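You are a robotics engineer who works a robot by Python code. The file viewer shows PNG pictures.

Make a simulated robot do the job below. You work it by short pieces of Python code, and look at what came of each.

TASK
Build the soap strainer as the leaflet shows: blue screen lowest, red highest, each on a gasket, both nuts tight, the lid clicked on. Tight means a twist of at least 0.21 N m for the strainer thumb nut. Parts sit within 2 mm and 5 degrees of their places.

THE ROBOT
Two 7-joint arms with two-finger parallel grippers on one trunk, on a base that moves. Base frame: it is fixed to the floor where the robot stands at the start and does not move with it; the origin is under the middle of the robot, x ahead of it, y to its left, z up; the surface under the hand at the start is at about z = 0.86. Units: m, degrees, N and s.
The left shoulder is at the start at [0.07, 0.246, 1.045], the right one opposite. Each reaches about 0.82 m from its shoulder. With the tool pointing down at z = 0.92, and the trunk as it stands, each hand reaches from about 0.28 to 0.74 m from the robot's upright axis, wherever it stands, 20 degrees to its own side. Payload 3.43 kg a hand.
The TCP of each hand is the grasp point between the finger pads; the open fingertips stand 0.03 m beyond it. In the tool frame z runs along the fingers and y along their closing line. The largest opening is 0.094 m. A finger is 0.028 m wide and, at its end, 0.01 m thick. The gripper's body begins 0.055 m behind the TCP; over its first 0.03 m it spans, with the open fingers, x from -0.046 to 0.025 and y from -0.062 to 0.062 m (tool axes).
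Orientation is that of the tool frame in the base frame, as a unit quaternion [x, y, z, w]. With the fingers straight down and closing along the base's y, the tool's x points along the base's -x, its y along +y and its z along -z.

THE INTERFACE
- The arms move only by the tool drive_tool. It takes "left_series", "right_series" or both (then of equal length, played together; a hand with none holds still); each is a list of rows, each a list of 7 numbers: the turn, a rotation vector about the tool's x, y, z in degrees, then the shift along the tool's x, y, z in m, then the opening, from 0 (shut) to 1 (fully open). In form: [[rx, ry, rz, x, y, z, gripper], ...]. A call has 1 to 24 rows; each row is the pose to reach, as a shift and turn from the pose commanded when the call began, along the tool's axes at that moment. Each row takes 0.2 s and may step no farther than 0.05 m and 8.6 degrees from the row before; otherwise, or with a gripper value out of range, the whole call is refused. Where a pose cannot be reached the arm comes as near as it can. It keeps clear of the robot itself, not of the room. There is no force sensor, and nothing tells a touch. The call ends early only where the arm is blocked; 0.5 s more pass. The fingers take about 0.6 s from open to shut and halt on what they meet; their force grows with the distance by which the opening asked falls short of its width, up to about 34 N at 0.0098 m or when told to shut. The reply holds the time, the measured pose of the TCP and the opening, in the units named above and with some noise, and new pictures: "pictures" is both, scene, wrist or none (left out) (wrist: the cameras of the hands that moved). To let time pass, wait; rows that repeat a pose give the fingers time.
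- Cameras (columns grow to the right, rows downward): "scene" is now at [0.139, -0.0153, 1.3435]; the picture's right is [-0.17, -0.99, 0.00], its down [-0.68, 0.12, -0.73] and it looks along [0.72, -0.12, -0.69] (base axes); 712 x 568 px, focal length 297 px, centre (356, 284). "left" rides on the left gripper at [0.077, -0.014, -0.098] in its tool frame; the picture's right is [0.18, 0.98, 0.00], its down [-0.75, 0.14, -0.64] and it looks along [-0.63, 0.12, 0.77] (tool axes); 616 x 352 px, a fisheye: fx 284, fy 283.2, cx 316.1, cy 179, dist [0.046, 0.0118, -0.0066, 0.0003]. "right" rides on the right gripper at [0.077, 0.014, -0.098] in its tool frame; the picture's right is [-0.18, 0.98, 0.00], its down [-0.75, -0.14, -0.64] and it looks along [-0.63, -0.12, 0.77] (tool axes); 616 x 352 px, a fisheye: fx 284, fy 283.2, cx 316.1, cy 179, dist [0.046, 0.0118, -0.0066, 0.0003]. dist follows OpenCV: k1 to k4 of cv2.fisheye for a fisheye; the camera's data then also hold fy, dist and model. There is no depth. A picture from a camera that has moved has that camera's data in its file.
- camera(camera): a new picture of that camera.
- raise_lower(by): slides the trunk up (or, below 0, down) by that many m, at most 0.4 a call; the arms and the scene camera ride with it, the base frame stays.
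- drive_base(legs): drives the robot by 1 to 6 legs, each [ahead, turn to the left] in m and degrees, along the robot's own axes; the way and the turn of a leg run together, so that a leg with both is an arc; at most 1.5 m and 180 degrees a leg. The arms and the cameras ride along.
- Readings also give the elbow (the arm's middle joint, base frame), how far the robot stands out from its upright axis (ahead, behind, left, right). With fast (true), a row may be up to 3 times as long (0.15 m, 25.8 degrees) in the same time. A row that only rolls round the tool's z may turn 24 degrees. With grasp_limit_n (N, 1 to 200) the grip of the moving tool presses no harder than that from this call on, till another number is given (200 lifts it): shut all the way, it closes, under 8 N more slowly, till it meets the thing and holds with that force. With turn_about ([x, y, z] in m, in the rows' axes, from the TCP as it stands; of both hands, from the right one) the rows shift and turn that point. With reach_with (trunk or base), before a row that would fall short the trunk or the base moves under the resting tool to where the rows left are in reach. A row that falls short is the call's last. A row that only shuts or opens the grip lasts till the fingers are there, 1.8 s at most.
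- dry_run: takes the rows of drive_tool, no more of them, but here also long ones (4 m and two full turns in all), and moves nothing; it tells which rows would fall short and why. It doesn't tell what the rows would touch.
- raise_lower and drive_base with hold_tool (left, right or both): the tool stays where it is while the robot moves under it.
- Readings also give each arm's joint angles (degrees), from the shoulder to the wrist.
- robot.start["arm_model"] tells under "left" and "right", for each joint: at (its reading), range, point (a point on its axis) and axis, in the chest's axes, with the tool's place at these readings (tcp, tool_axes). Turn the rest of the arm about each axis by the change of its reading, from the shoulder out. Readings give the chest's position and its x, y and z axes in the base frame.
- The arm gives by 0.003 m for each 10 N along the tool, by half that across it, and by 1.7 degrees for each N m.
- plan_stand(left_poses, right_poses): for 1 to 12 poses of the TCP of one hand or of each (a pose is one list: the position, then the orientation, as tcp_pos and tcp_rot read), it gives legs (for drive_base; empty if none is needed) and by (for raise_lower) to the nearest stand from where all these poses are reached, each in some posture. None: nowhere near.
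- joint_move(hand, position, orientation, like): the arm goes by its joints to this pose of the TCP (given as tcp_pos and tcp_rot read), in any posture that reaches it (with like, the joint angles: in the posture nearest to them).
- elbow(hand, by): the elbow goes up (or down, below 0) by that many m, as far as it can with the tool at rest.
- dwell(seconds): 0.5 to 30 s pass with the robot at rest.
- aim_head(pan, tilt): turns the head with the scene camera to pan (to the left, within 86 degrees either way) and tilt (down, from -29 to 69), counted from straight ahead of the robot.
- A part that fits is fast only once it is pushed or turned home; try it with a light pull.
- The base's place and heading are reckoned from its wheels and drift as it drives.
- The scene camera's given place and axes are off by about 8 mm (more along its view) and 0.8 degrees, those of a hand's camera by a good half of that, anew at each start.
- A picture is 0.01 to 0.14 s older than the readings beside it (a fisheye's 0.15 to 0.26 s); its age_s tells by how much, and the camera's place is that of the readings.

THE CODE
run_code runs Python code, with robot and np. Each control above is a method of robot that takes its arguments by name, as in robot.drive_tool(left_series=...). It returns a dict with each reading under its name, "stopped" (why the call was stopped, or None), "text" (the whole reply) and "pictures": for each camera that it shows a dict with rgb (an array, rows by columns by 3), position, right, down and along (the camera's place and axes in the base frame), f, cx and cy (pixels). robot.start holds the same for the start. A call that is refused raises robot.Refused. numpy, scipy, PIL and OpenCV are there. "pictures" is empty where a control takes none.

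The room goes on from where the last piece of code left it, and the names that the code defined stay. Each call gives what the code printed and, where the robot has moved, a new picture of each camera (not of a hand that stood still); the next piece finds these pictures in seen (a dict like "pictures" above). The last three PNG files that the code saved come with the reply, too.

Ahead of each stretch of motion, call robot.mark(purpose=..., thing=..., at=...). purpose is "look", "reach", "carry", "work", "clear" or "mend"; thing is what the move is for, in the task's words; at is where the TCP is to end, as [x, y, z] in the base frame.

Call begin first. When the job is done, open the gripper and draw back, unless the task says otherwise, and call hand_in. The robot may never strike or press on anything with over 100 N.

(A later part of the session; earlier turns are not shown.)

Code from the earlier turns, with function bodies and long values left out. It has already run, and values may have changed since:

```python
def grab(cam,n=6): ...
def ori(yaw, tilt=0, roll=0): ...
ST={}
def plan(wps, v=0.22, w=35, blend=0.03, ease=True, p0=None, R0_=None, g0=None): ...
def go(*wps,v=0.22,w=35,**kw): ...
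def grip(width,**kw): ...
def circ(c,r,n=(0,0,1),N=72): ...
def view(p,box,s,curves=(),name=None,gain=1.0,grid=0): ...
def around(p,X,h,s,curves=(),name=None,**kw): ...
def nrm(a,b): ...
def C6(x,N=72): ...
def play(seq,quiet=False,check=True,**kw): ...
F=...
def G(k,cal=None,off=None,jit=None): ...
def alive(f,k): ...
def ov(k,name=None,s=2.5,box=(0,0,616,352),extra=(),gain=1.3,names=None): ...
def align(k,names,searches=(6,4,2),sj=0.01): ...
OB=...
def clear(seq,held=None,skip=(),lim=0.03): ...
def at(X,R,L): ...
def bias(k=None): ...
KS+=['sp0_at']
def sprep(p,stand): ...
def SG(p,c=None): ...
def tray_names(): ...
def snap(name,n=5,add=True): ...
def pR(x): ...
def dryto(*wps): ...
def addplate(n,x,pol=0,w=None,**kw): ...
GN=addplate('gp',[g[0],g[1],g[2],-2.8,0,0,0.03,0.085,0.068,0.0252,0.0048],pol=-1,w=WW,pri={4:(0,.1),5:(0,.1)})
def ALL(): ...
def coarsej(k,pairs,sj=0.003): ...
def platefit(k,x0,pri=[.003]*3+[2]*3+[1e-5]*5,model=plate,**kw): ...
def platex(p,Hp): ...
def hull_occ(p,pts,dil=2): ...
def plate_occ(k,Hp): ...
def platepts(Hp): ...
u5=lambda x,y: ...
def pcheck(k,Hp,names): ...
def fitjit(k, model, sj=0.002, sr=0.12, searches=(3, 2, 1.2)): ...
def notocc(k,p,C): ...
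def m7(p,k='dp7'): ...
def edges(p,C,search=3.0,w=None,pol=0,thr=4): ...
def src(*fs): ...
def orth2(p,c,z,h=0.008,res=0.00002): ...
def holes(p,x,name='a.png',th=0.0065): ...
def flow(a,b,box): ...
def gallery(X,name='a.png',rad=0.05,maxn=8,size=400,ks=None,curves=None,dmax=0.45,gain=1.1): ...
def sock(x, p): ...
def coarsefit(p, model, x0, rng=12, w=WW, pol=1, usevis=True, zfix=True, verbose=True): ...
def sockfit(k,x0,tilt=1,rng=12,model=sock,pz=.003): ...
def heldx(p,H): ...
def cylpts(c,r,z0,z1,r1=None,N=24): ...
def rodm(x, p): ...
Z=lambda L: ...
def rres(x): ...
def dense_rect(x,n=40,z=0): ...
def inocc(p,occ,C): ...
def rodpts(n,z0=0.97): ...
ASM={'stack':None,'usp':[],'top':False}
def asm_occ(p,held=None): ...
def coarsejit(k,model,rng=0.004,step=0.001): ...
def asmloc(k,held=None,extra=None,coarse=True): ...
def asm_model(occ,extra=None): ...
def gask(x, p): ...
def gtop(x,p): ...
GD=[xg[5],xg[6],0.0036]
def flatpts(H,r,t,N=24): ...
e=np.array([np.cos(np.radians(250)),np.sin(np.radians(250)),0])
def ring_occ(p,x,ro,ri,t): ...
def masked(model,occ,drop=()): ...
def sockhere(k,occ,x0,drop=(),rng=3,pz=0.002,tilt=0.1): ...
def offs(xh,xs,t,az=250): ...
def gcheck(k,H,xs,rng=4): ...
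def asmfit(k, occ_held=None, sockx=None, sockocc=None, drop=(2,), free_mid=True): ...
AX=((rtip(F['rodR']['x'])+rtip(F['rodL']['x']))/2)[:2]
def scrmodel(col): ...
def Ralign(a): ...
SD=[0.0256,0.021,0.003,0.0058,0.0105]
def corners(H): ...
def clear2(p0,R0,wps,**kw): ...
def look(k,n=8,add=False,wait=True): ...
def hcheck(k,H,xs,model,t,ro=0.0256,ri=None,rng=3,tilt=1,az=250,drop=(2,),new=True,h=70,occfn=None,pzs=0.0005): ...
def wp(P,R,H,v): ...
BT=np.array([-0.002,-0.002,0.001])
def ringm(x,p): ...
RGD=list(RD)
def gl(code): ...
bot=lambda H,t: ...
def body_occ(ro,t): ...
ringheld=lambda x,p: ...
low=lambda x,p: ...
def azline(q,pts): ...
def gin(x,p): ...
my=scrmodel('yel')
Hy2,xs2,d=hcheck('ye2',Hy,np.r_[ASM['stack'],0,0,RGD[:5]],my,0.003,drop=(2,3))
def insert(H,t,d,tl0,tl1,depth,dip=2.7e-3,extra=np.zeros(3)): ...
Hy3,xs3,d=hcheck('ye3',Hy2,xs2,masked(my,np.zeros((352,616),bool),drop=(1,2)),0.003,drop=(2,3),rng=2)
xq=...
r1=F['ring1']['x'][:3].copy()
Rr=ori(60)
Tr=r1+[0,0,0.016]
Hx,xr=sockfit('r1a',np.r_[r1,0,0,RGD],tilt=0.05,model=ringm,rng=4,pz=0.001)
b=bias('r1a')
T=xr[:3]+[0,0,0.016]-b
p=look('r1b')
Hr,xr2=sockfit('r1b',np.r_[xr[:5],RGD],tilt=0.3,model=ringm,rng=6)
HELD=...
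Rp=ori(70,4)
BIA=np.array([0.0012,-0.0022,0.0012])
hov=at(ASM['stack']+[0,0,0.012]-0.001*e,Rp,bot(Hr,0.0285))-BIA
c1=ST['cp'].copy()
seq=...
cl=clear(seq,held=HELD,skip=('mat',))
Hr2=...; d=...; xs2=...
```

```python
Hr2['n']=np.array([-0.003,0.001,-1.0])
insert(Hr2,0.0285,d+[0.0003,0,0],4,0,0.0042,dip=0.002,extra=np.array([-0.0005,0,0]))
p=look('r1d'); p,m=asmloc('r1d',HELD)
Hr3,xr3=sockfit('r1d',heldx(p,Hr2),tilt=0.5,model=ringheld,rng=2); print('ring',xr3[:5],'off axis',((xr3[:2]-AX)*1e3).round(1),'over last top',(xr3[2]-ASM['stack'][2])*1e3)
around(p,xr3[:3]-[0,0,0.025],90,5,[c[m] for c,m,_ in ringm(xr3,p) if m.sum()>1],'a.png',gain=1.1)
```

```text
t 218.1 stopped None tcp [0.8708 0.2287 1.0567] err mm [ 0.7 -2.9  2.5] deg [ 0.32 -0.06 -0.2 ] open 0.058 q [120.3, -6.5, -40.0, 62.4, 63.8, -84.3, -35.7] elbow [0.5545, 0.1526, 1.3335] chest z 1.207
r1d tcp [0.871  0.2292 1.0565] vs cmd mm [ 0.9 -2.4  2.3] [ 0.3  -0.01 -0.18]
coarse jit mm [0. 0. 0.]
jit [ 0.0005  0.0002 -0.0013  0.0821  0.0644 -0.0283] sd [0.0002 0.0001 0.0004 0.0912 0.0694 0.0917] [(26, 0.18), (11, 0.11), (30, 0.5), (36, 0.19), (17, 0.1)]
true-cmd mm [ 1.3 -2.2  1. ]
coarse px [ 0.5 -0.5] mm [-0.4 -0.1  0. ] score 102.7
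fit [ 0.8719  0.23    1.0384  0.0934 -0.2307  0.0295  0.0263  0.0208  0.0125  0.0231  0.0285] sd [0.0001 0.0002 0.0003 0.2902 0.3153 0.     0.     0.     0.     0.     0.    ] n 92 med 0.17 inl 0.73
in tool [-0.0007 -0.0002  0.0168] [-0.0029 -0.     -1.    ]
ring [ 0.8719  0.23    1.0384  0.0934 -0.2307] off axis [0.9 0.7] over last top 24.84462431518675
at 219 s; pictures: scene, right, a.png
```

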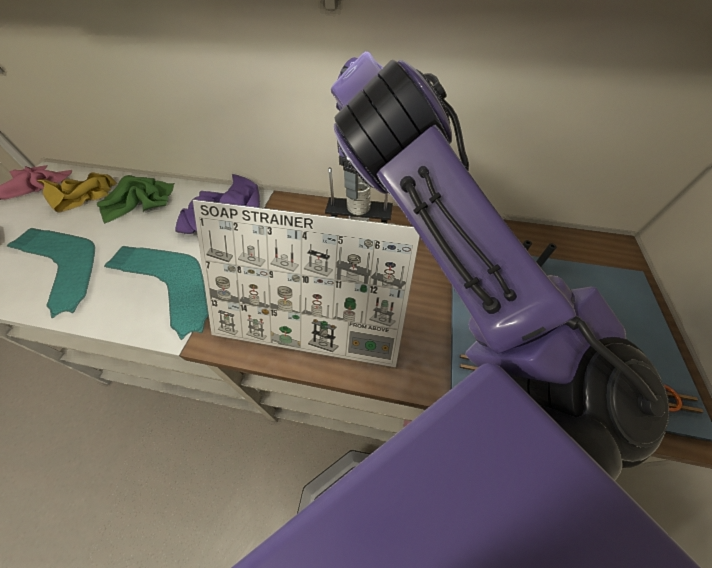

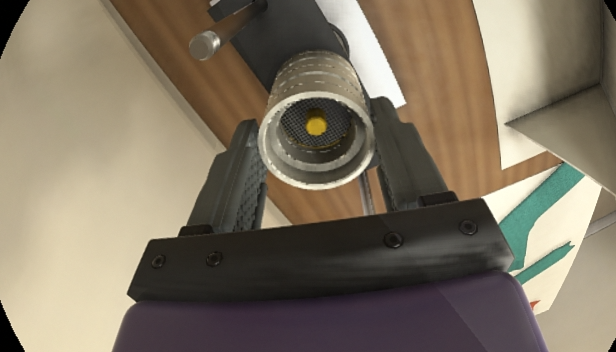

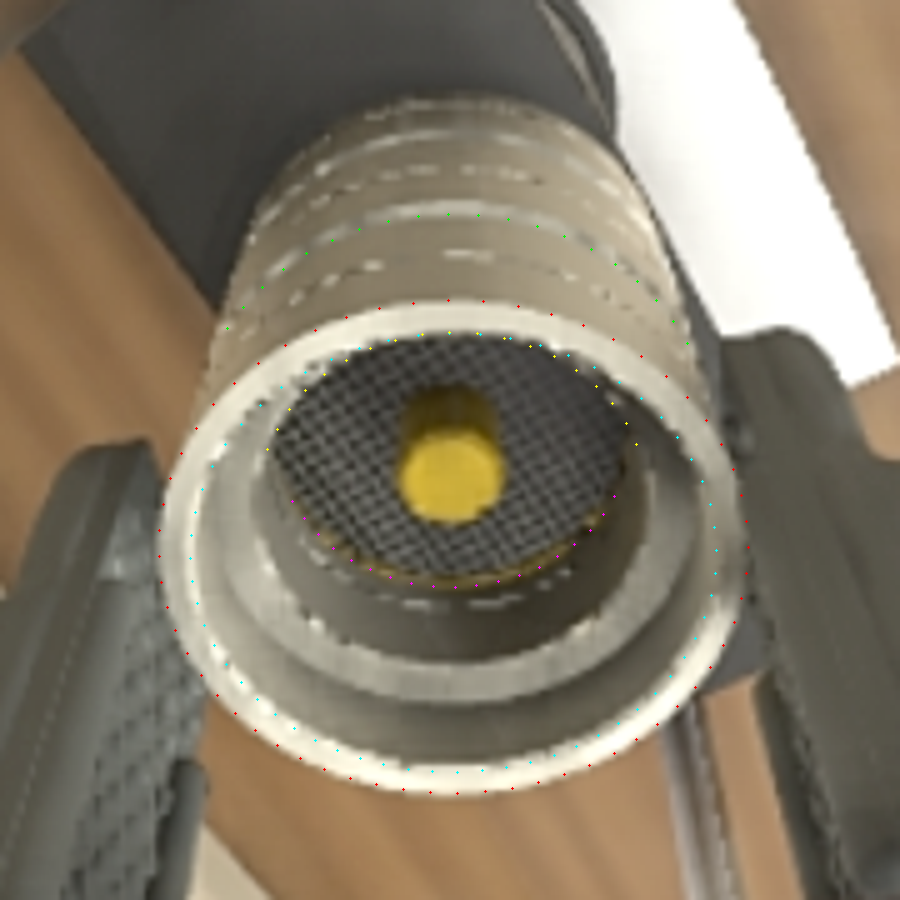

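```python
c1=ST['cp'].copy(); T=c1+[-0.0007,-0.0006,-0.0002]
play([(T,ST['cR'],ST['g']),(T,ST['cR'],ST['g'])])
robot.mark(purpose='clear',thing='white ring',at=[0.87,0.23,1.12])
grip(0.072)
p=look('r1e'); p,m=asmloc('r1e',HELD)
Hx,xr4=sockfit('r1e',heldx(p,Hr3),tilt=1,model=ringheld,rng=3); print('ring',xr4[:5],'off axis',((xr4[:2]-AX)*1e3).round(1),'over last top',(xr4[2]-ASM['stack'][2])*1e3)
ASM['stack']=xr4[:3].copy(); ST['sz']=xr4[2]
g3=F['g3']['x']
print(gallery(g3[:3],'a.png',rad=0.07,maxn=4,dmax=0.8,curves=lambda q:[C6(g3)]))
for yaw in(20,40,55):
    R=ori(yaw,4); T=at(g3[:3],R,[0.007,0,0.0275]); print(yaw,end=' ')
    clear2(T+[0,0,0.04],R,[(T,R,0.066)],skip=('mat',),lim=0.05); dryto(([0.87,0.23,1.125],ori(70)),([0.78,0.0,1.12],ori(60)),([0.58,-0.33,1.02],R),(T+[0,0,0.035],R),(T,R))
```

```text
t 219.2 stopped None tcp [0.8705 0.2297 1.0567] err mm [ 1.1 -1.3  2.7] deg [ 0.16 -0.03  0.05] open 0.058 q [120.5, -6.7, -39.9, 63.0, 63.8, -84.0, -36.0] elbow [0.5545, 0.1557, 1.3324] chest z 1.207
t 219.8 stopped None tcp [0.8706 0.2298 1.0565] err mm [ 1.2 -1.2  2.5] deg [ 0.16 -0.03  0.05] open 0.0721 q [120.4, -6.7, -39.9, 62.9, 63.8, -84.0, -35.9] elbow [0.5545, 0.1557, 1.3324] chest z 1.207
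r1e tcp [0.8703 0.2292 1.0558] vs cmd mm [ 0.9 -1.8  1.8] [ 0.37 -0.05 -0.15]
coarse jit mm [ 0.  0. -1.]
jit [ 0.0003  0.0002 -0.0013  0.1628  0.0734 -0.0893] sd [0.0001 0.0001 0.0003 0.0775 0.0668 0.0813] [(44, 0.1), (11, 0.2), (31, 0.37), (43, 0.28), (19, 0.1)]
true-cmd mm [ 1.1 -1.6  0.5]
coarse px [ 0.  -0.5] mm [-0.2 -0.3  0. ] score 120.8
fit [ 0.871   0.23    1.038   0.1841 -0.149   0.0295  0.0263  0.0208  0.0125  0.0231  0.0285] sd [0.0001 0.0001 0.0003 0.3194 0.3153 0.     0.     0.     0.     0.     0.    ] n 107 med 0.19 inl 0.74
in tool [-0.0007 -0.0002  0.0165] [-0.0058 -0.0007 -1.    ]
ring [ 0.871   0.23    1.038   0.1841 -0.149 ] off axis [-0.1  0.7] over last top 24.474775600644485
[('start', np.float64(0.443), 72)]
['start']
20 rows 3 clearances mm []
every row is in reach
40 rows 3 clearances mm [(46, 'wallR', 'cam', 0), (49, 'wallR', 'wrist', 0)]
every row is in reach
55 rows 3 clearances mm [(27, 'wallR', 'cam', 1), (48, 'wallR', 'wrist', 1)]
every row is in reach
at 220 s; pictures: scene, right, a.png
```

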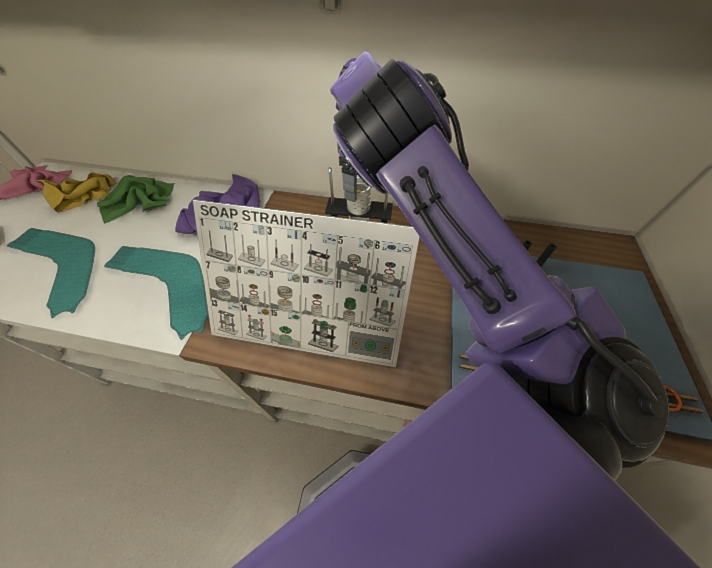

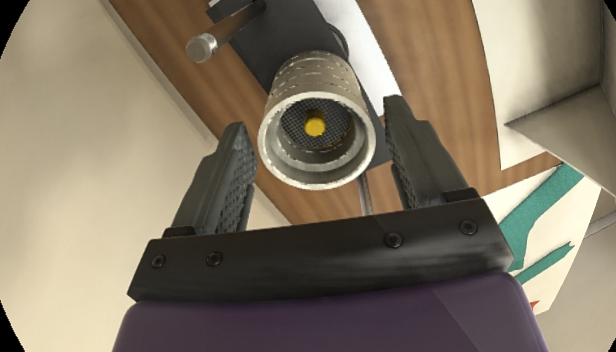

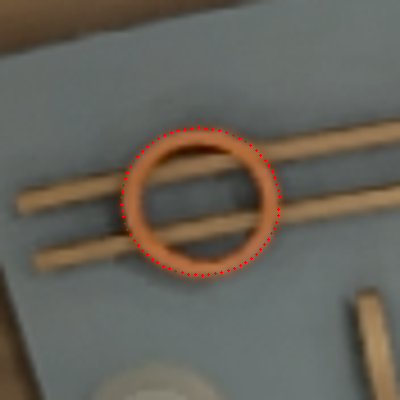

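```python
Rg=ori(50,4); Tg=at(g3[:3],Rg,[0.007,0,0.0275]); hov=Tg+[0,0,0.03]-BT
c1=ST['cp'].copy()
seq=plan([([c1[0],c1[1],1.118],None,None),([0.825,0.09,1.13],ori(68),0.068),([0.545,-0.36,1.02],Rg,0.068),(hov+[0,0,0.035],Rg,None,0.2),(hov,None,None,0.14)])
cl=clear(seq,skip=('stack','mid')); assert all(c_[0]>=8 for c_ in cl)
robot.mark(purpose='reach',thing='gasket',at=Tg.tolist())
play(seq)
p=look('g3a',add=True)
ov('g3a','a.png',2.5,names=[n for n in tray_names()+GN if alive(F[n],'g3a')])
```

```text
rows 23 clearances mm [(20, 'rodR', 'fingers', 3)]
t 225.3 stopped None tcp [ 0.5086 -0.4188  0.9395] err mm [-3.4 -3.5 -0.4] deg [ 0.31  0.22 -0.04] open 0.0675 q [153.9, 54.3, -109.9, 106.3, 79.5, -61.7, -147.7] elbow [0.5833, -0.1809, 1.3404] chest z 1.2041
g3a tcp [ 0.5098 -0.4178  0.9402] vs cmd mm [-2.3 -2.5  0.3] [ 0.37  0.17 -0.19]
at 226 s; pictures: scene, right, a.png
```

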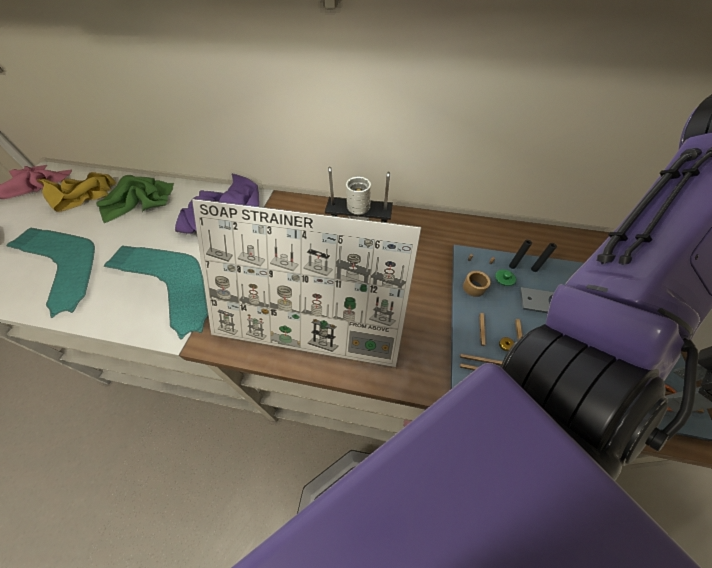

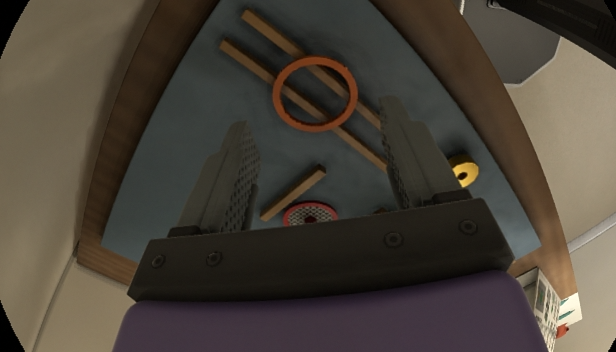

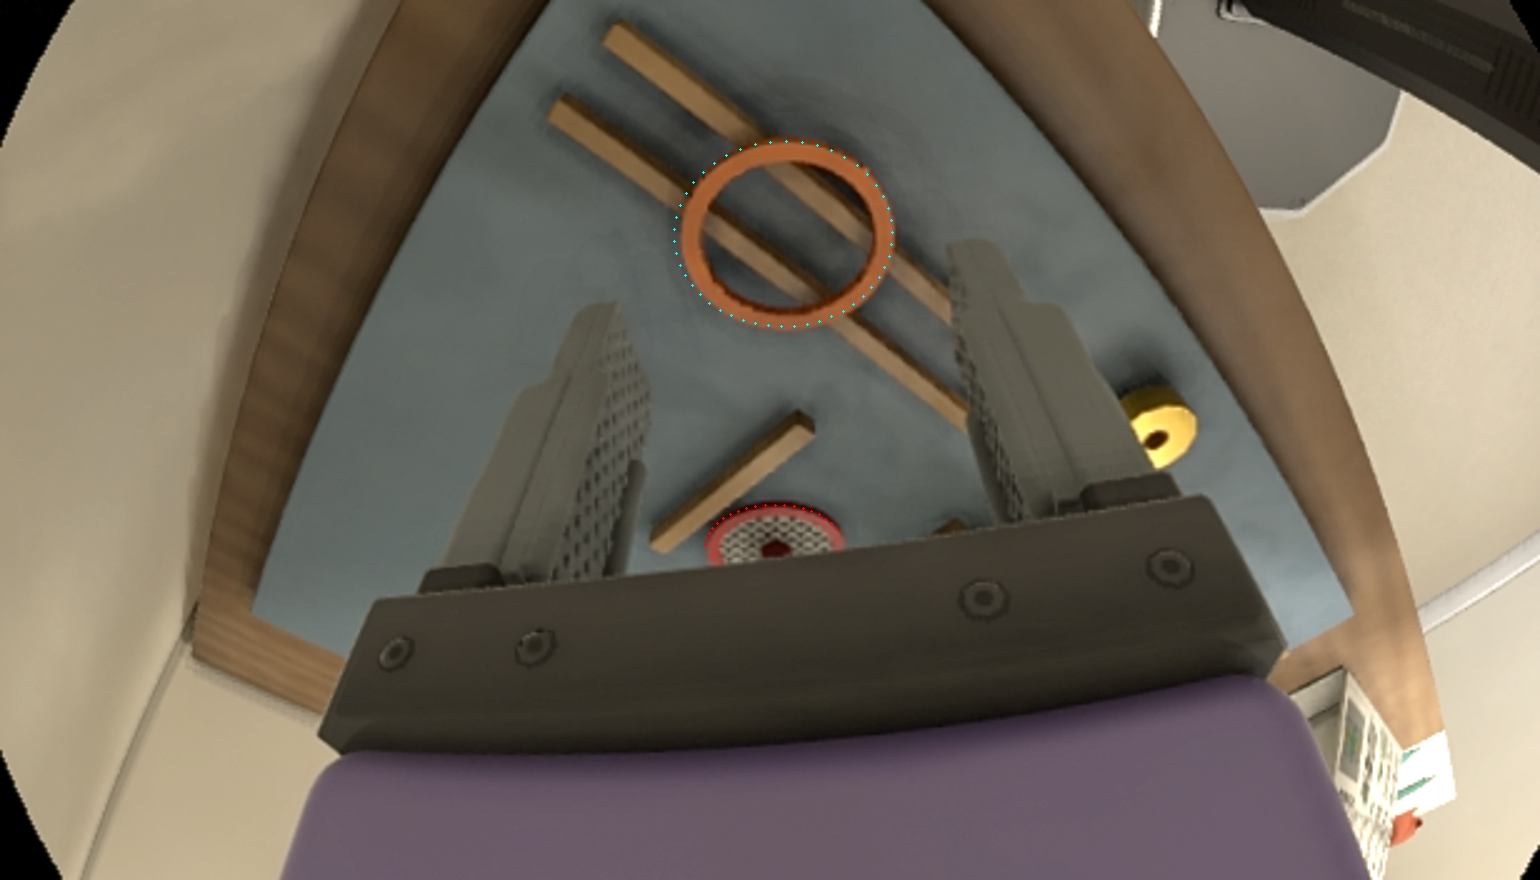

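```python
def gtop2(x,p):
    n=nrm(x[3],x[4]); c=np.array(x[:3]); w=[1,-0.6,-0.4]
    return [(circ(c,x[5],n,60),np.ones(61,bool),dict(w=w,pol=-1,thr=6)),(circ(c,x[6],n,60),np.ones(61,bool),dict(w=w,pol=1,thr=6))]
Hx,xg=sockfit('g3a',np.r_[g3[:3],0,0,GD[:2]],tilt=2,model=gtop,rng=4,pz=0.002)
Hx,xg=sockfit('g3a',np.r_[xg[:3],0,0,GD[:2]],tilt=0.05,model=gtop,rng=2,pz=0.002); b=bias('g3a')
T=at(xg[:3],Rg,[0.007,0,0.0274])-b
go((T+[0,0,0.014],Rg,0.066,0.07),(T,Rg,0.062,0.05))
p=look('g3b')
Hg,xg2=sockfit('g3b',xg,tilt=0.05,model=gtop,rng=4)
around(p,xg2[:3],90,5,[c[m] for c,m,_ in gtop(xg2,p) if m.sum()>1],'a.png',gain=1.3)
```

```text
coarse px [1.5 0. ] mm [-0.6  0.7  0. ] score 118.9
fit [ 0.5063 -0.4204  0.883  -0.2014  0.1608  0.0256  0.021 ] sd [0.0002 0.0001 0.0004 0.4831 0.4916 0.     0.    ] n 122 med 0.1 inl 0.93
in tool [0.0083 0.0007 0.0567] [-0.0717  0.0103 -0.9974]
coarse px [0. 0.] mm [-0. -0.  0.] score 118.9
fit [ 0.5063 -0.4204  0.883  -0.0014  0.0008  0.0256  0.021 ] sd [0.0001 0.0001 0.0003 0.0497 0.0498 0.     0.    ] n 122 med 0.1 inl 0.93
in tool [0.0083 0.0007 0.0567] [-0.0719  0.0058 -0.9974]
t 227.1 stopped None tcp [ 0.5096 -0.4138  0.9099] err mm [-2.2  0.2 -0.6] deg [ 0.4  -0.24 -0.15] open 0.0619 q [153.3, 58.2, -107.2, 105.5, 82.7, -58.5, -151.3] elbow [0.5862, -0.1937, 1.3222] chest z 1.2059
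g3b tcp [ 0.5092 -0.4137  0.9102] vs cmd mm [-2.6  0.3 -0.3] [ 0.39 -0.26 -0.18]
coarse px [2.5 0. ] mm [-0.8  1.   0. ] score 115.1
fit [ 0.506  -0.419   0.8825 -0.0028 -0.0004  0.0256  0.021 ] sd [0.0001 0.0001 0.0002 0.0496 0.0496 0.     0.    ] n 116 med 0.2 inl 0.86
in tool [ 0.0083 -0.001   0.0272] [-0.0775  0.0004 -0.997 ]
at 228 s; pictures: scene, right, a.png
```

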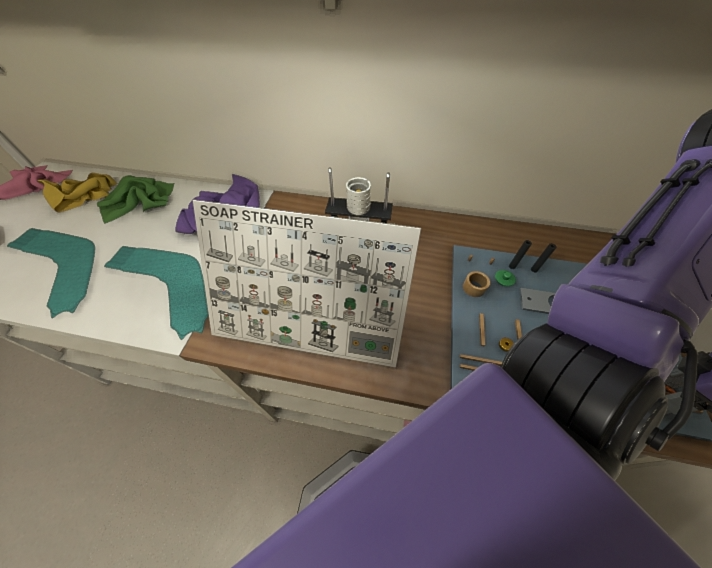

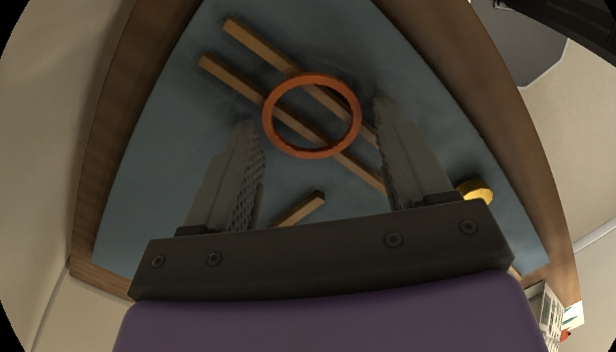

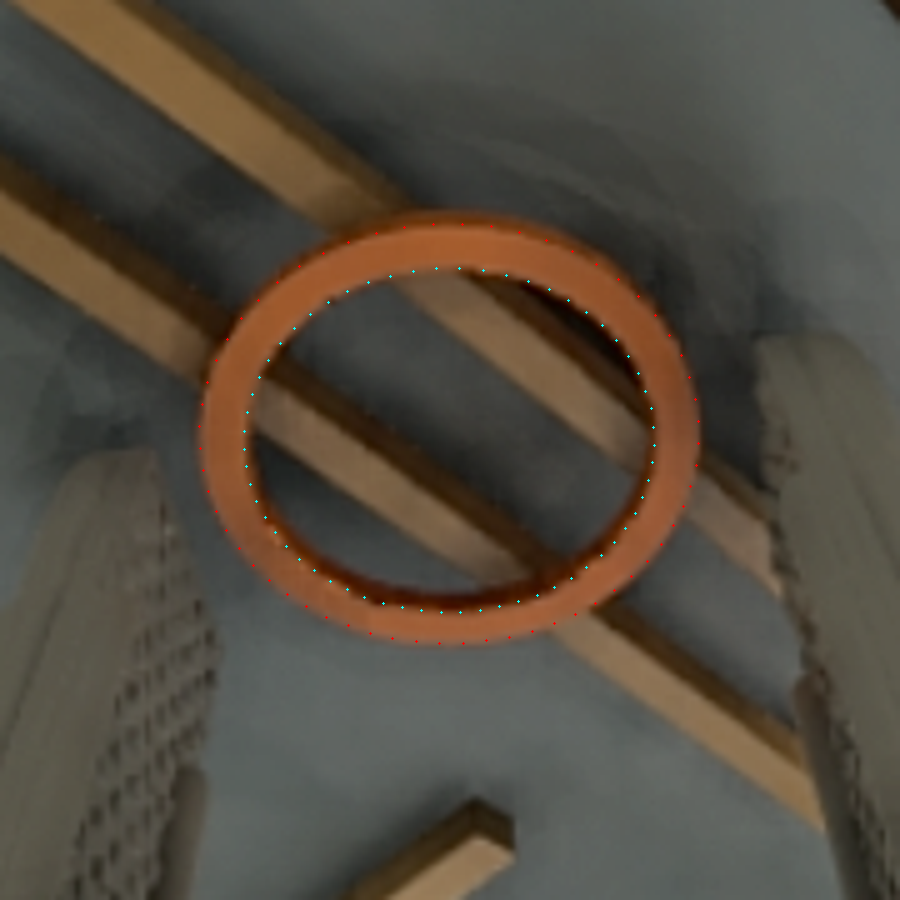

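```python
c1=ST['cp'].copy(); T=c1+[0,0,0.0003]+ST['cR']@[0.0005,-0.0007,0]
play([(T,ST['cR'],0.058/0.094),(T,ST['cR'],0.0)],grasp_limit_n=15); assert 0.048<ST['o']<0.0507
F['g3']['t1']='g3b'; KS.remove('g3a')
robot.mark(purpose='carry',thing='gasket',at=[0.87,0.23,1.07])
go((T+[0,0.002,0.03],None,None,0.08)); assert ST['o']>0.047
p=snap('g3c',n=6,add=False); Hg['c'][1]=-0.0002; Hg,xg3=sockfit('g3c',heldx(p,Hg),tilt=1,model=gtop,rng=4)
assert abs(Hg['c'][2]-0.0275)<0.002 and abs(Hg['n'][0]+0.07)<0.05
HELD=flatpts(Hg,0.0256,0.0036); Rp=ori(70,14); BIA=np.array([0.0012,-0.003,0.001])
hov=at(ASM['stack']+[0,0,0.013]-0.002*e,Rp,bot(Hg,0.0036))-BIA
seq=plan([([0.535,-0.38,1.0],None,None),([0.80,0.04,1.125],ori(66,12),None),([0.84,0.175,1.135],Rp,None),([hov[0],hov[1],1.125],None,None,0.18),(hov+[0,0,0.02],None,None,0.13),(hov,None,None,0.1)])
cl=clear(seq,held=HELD,skip=('mat',)); assert all(c_[0]>=8 or c_[1] in('stack',) for c_ in cl)
play(seq)
Hg2,xs2,d=hcheck('g3d',Hg,np.r_[ASM['stack'],0,0,RGD[:5]],gtop,0.0036,ri=0.021,drop=(2,3),pzs=0.001)
```

```text
t 228.8 stopped None tcp [ 0.511  -0.4167  0.9093] err mm [-1.  -1.9 -1.5] deg [ 0.3  -0.28 -0.31] open 0.049 q [153.3, 58.4, -107.1, 105.2, 82.6, -58.5, -151.1] elbow [0.5886, -0.1927, 1.3241] chest z 1.2059
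t 230.1 stopped None tcp [ 0.5092 -0.4133  0.9403] err mm [-2.8 -0.5 -0.5] deg [ 0.35 -0.13 -0.3 ] open 0.049 q [151.2, 54.2, -108.5, 107.7, 82.4, -62.8, -149.1] elbow [0.5857, -0.1762, 1.3375] chest z 1.2054
g3c tcp [ 0.5091 -0.4127  0.9404] vs cmd mm [-2.9  0.1 -0.4] [ 0.47 -0.19 -0.29]
coarse px [ 0.  -0.5] mm [-0.2 -0.2  0. ] score 81.2
fit [ 0.5047 -0.4177  0.9138 -0.6875 -0.0705  0.0256  0.021 ] sd [0.0003 0.0002 0.0006 0.5785 0.5904 0.     0.    ] n 66 med 0.36 inl 0.61
in tool [0.0087 0.0001 0.026 ] [-0.0685  0.0109 -0.9976]
rows 23 clearances mm [(8, 'stack', 'held', 22), (10, 'stack', 'fingers', 22), (26, 'rodR', 'held', 18), (27, 'rodR', 'fingers', 18)]
t 235.0 stopped None tcp [0.8726 0.234  1.0828] err mm [ 1.6 -2.4  1.9] deg [-0.13  0.04 -0.19] open 0.0 q [124.8, -10.2, -45.2, 72.8, 79.9, -78.7, -50.2] elbow [0.5342, 0.1582, 1.3535] chest z 1.2054
g3d tcp [0.872  0.2346 1.082 ] vs cmd mm [ 1.  -1.7  1.1] [-0.09  0.07 -0.31]
bias [ 2.  -2.6  0.5] held [0.0088 0.0012 0.0262] [-0.0677  0.0134 -0.9976] socket [0.8708 0.2296 1.0386] off axis [-0.2  0.3]
held bottom minus socket top mm: xyz [ 0.6  3.1 11.8] lead -3.1 side -0.5
at 236 s; pictures: scene, right, a.png
```

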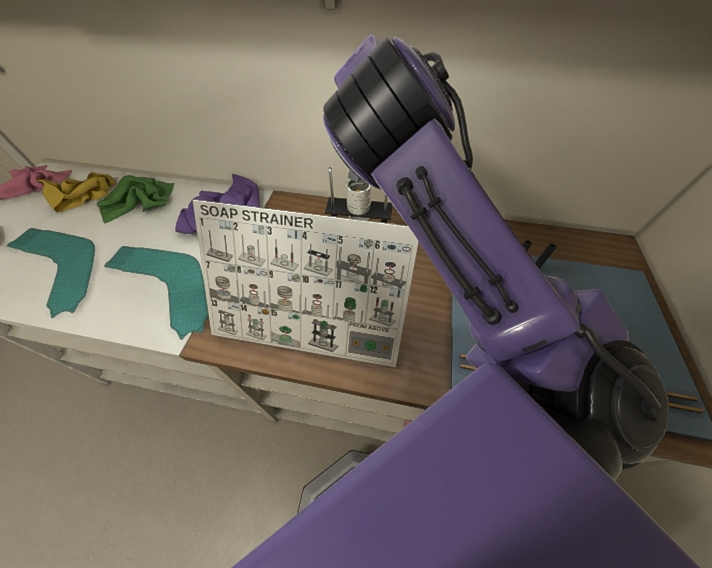

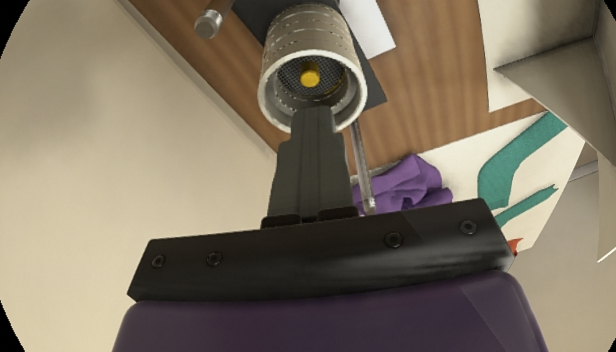

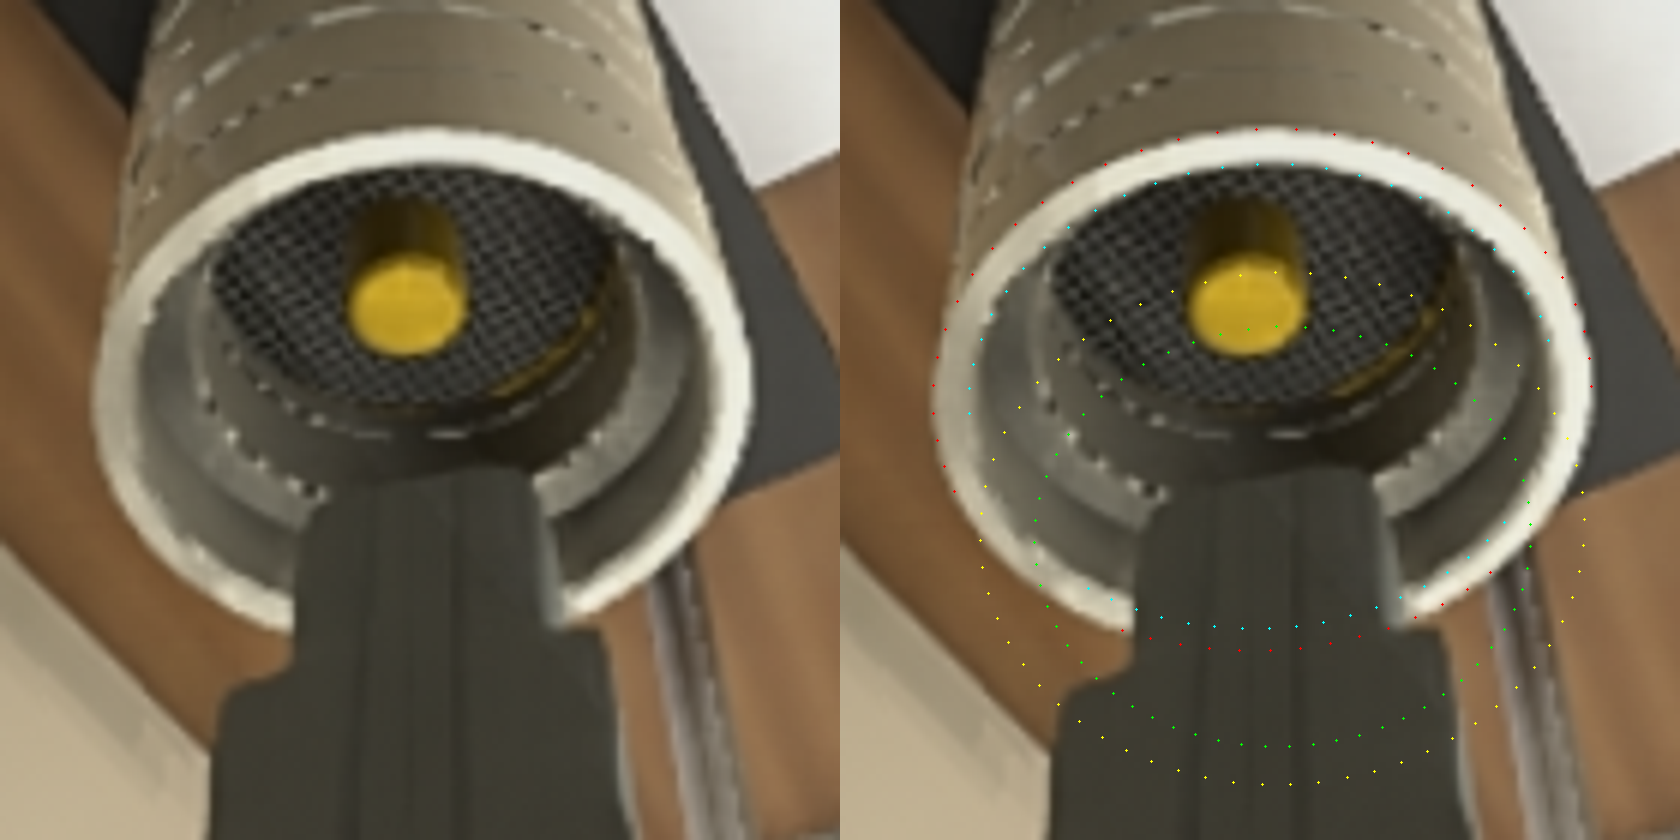

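```python
q=G('g3c'); around(q,xg3[:3],90,5,[c[m] for c,m,_ in gtop(xg3,q) if m.sum()>1],'a.png',gain=1.3)
S=grab('scene',10); view(S,(400,200,712,470),5,[],'b.png',gain=1.2)
Lc=grab('left',6); view(Lc,(0,0,616,352),2,[],'c.png')
```

```text
at 236 s; pictures: a.png, b.png, c.png
```

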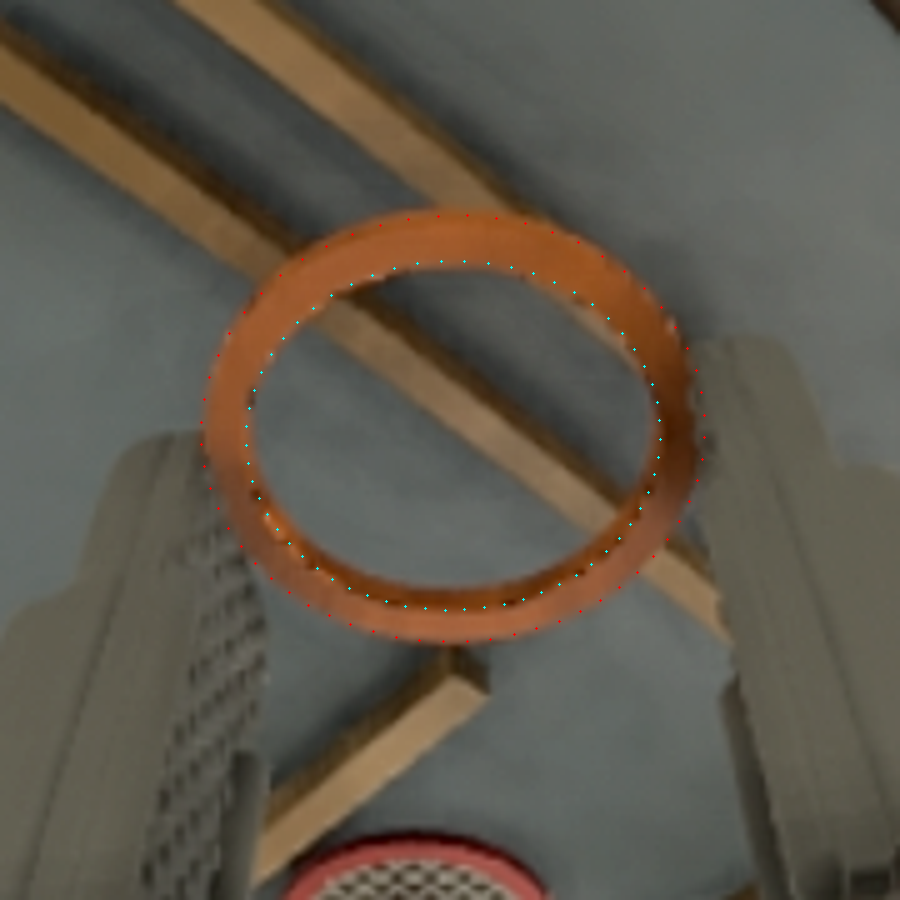

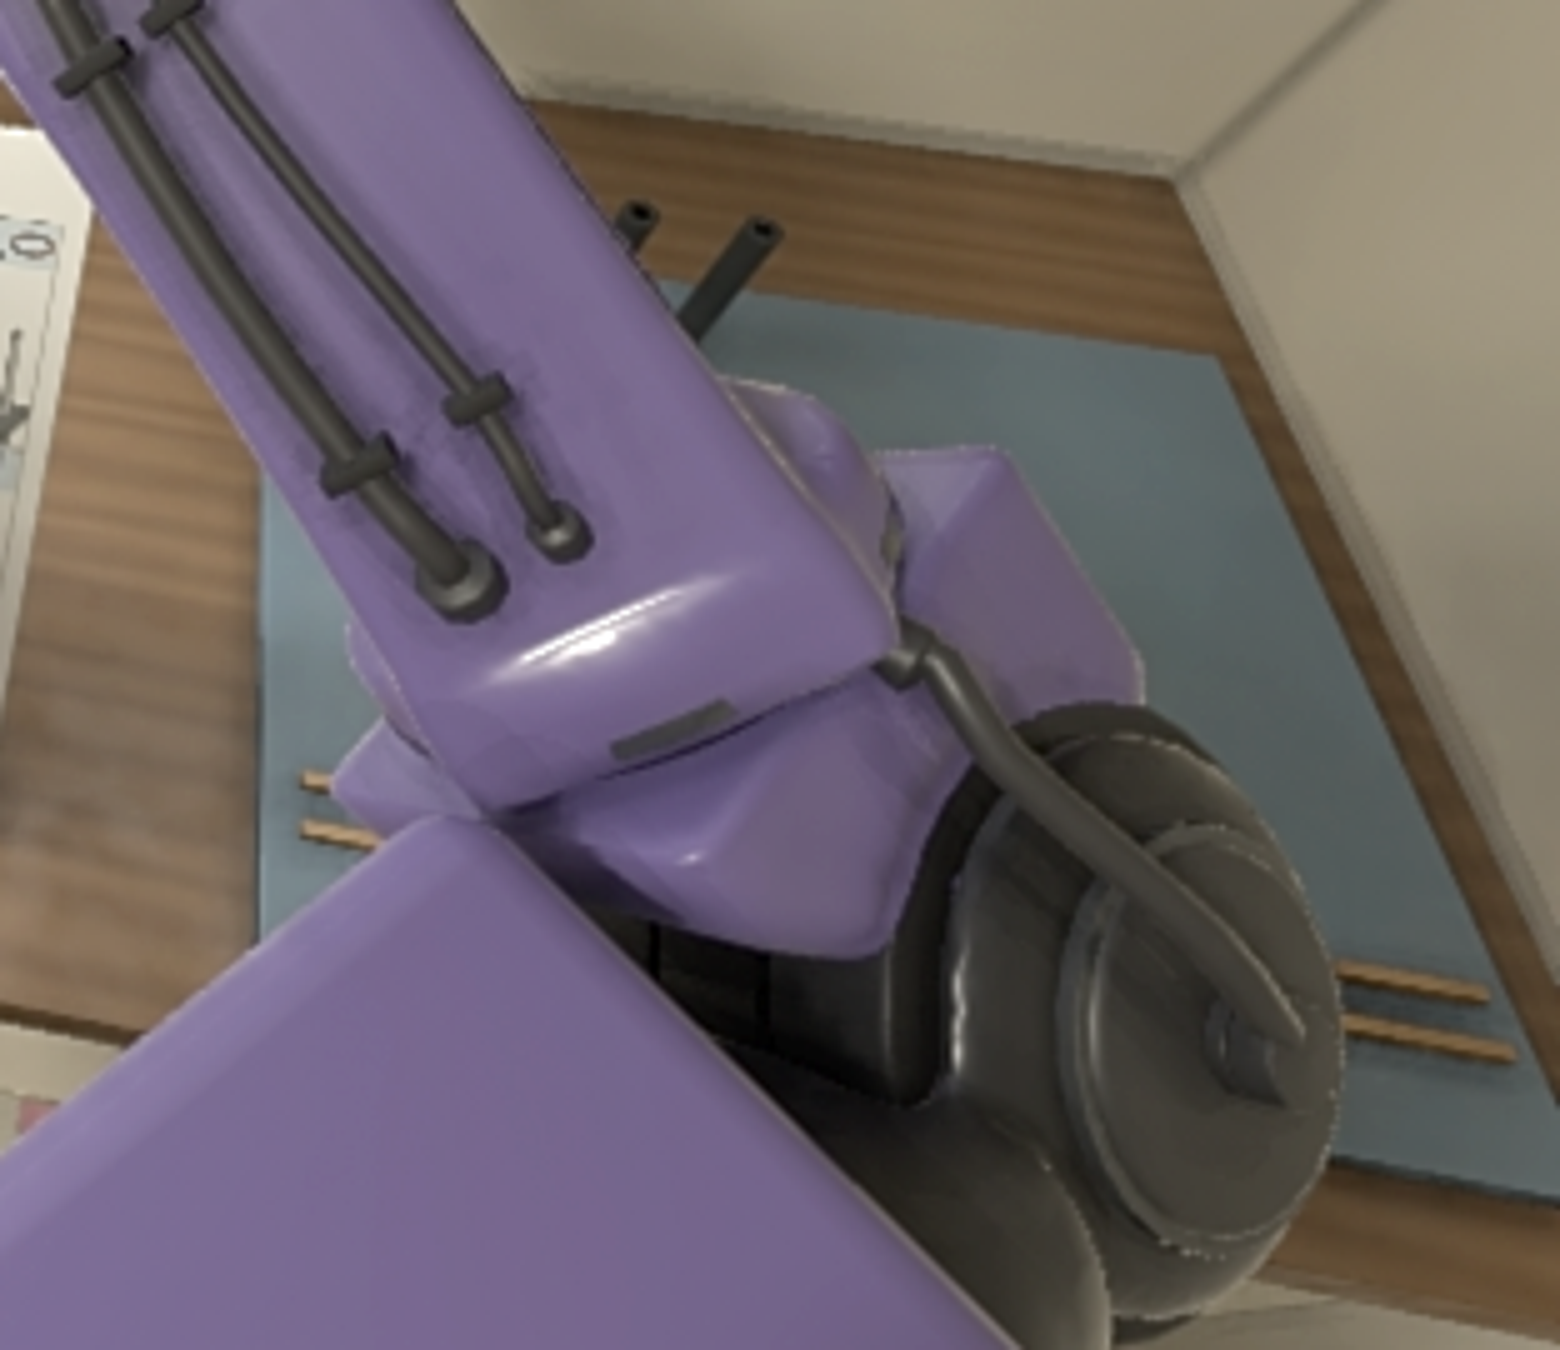

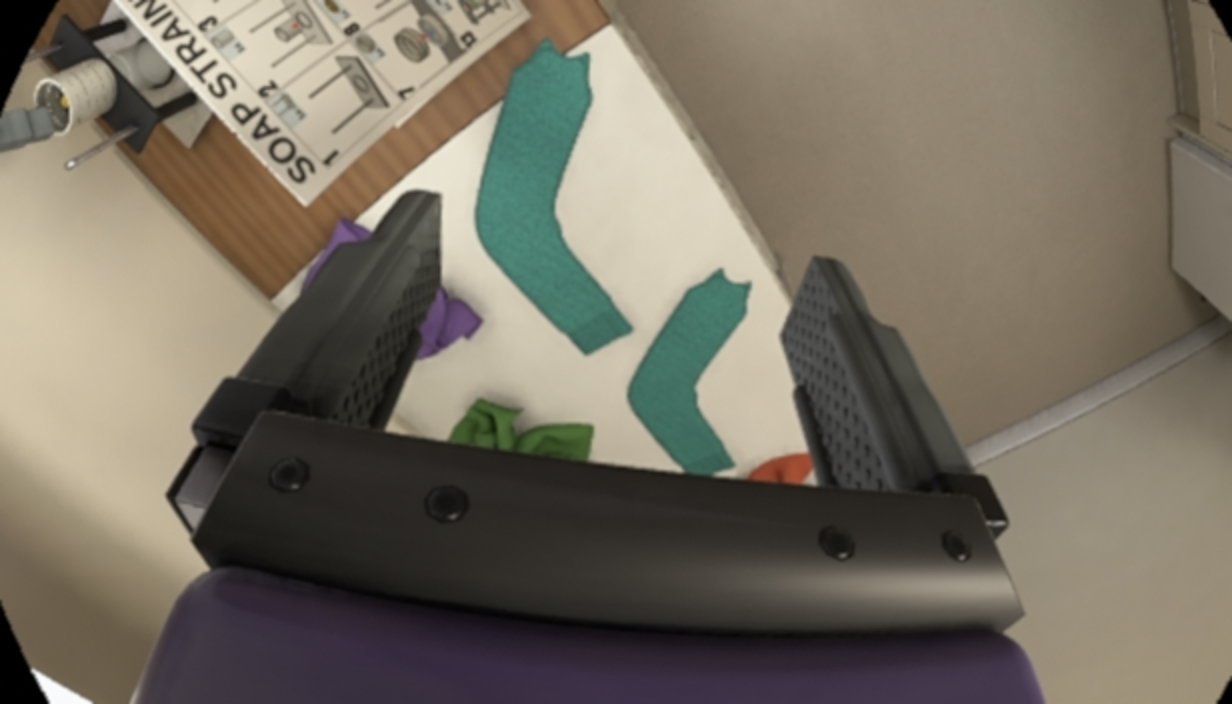

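```python
c1=ST['cp'].copy(); Rv=ori(25,-16); Tv=np.array([0.61,-0.29,1.09])
seq=plan([([c1[0],c1[1],1.12],None,0.02),([0.825,0.09,1.13],ori(64,8),0.05),(Tv,Rv,0.068)])
cl=clear(seq,skip=('stack','mid')); assert all(c_[0]>=8 for c_ in cl)
robot.mark(purpose='mend',thing='gasket',at=Tv.tolist())
play(seq)
p=look('lost0')
view(p,(0,0,616,352),2.5,[],'a.png',gain=1.3)
```

```text
rows 17 clearances mm [(18, 'rodR', 'fingers', 3)]
t 239.5 stopped None tcp [ 0.6095 -0.2898  1.0885] err mm [-0.5  0.2 -1.5] deg [-0.   -0.11 -0.26] open 0.0682 q [134.0, 12.7, -92.5, 117.8, 56.1, -73.0, -76.8] elbow [0.5788, 0.032, 1.3981] chest z 1.2051
lost0 tcp [ 0.608  -0.29    1.0896] vs cmd mm [-2.   0.  -0.4] [ 0.1  -0.14 -0.3 ]
at 240 s; pictures: scene, right, a.png
```

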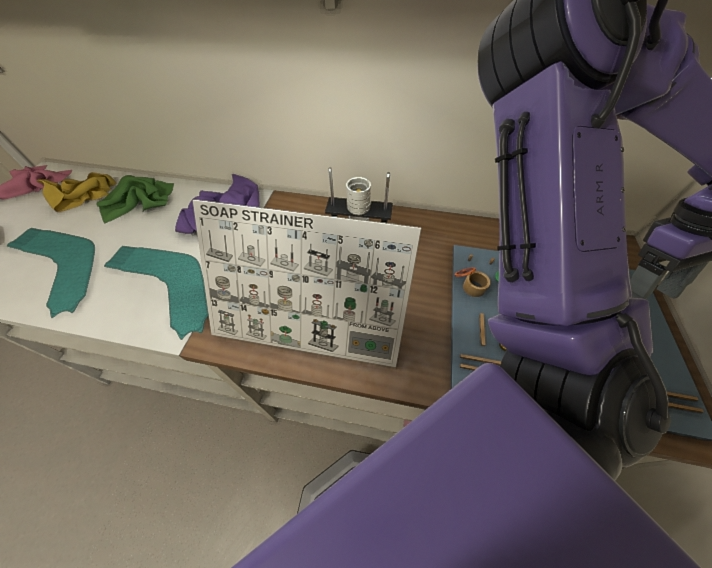

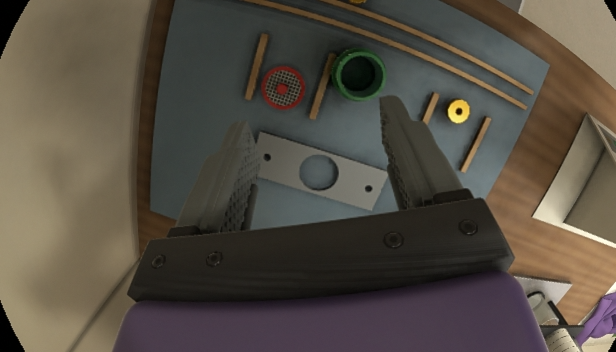

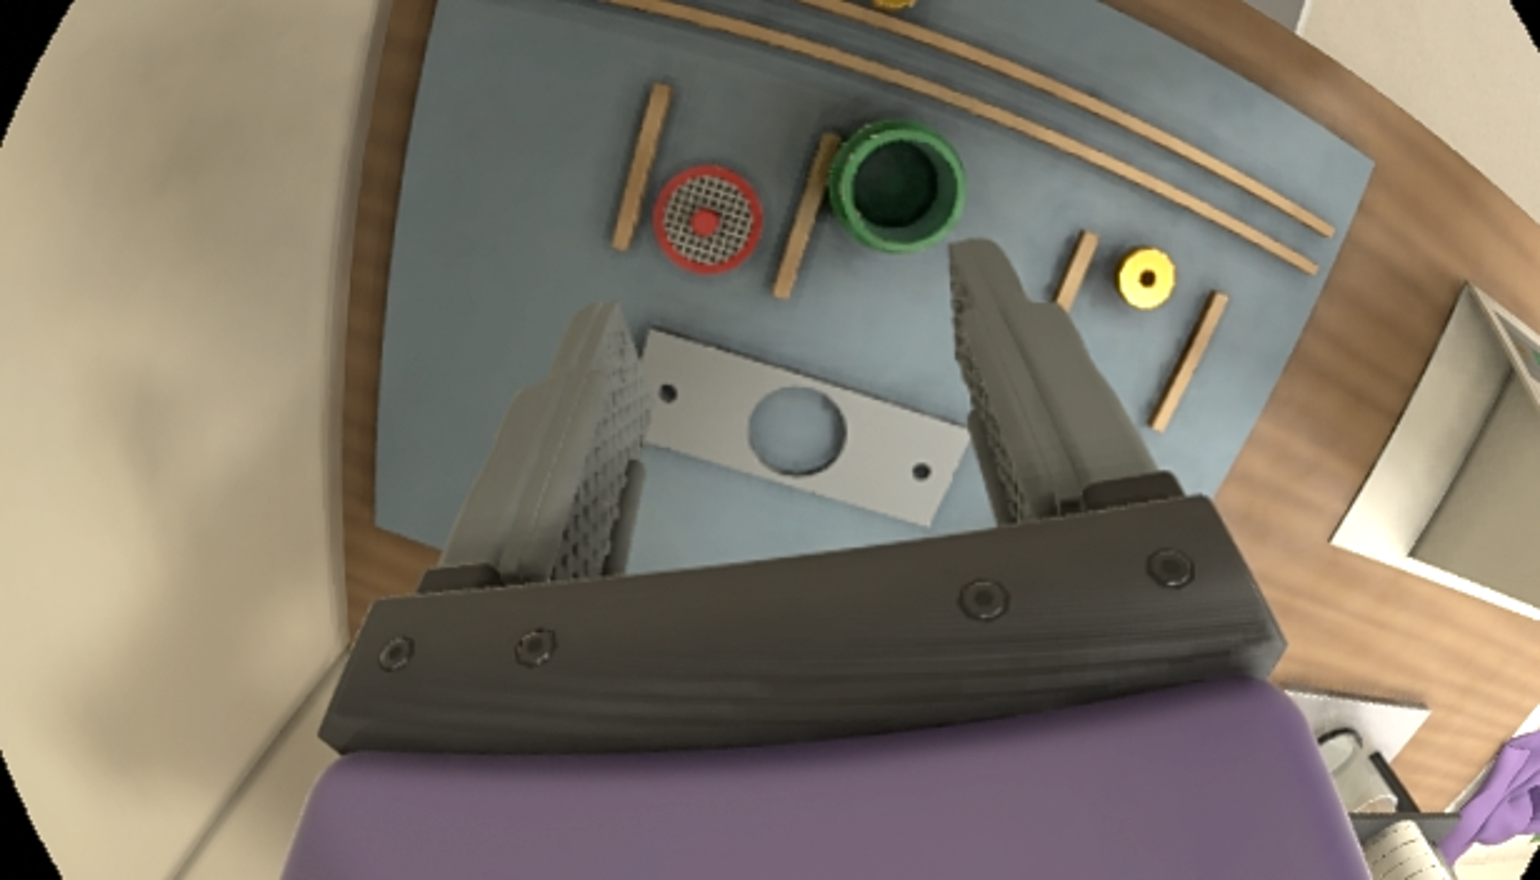

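```python
S=SG(sprep(grab('scene',24),ST['stand']))
view(S,(445,245,505,305),20,[circ([0.7253,-0.08,0.9055],0.026),circ([0.7253,-0.08,0.8707],0.026)],'a.png',gain=1.2)
align('lost0',GN+['red','hop','nut1'],searches=(3,2,1.2),sj=0.002)
print(F['sp0']['x'],F['sp1']['x'])
```

```text
align lost0 [ 0.8 -1.3 -0.7] [('gp', 65, 0.1), ('gpB', 49, 0.1), ('gpR', 15, 0.1), ('gpL', 21, 0.0), ('red', 49, 0.1), ('hop', 47, 0.29), ('nut1', 49, 0.1)]
[ 0.8153 -0.0757  0.8707  0.0088  0.0902] [ 0.8124 -0.1305  0.8707  0.0088  0.0902]
at 240 s; pictures: a.png
```

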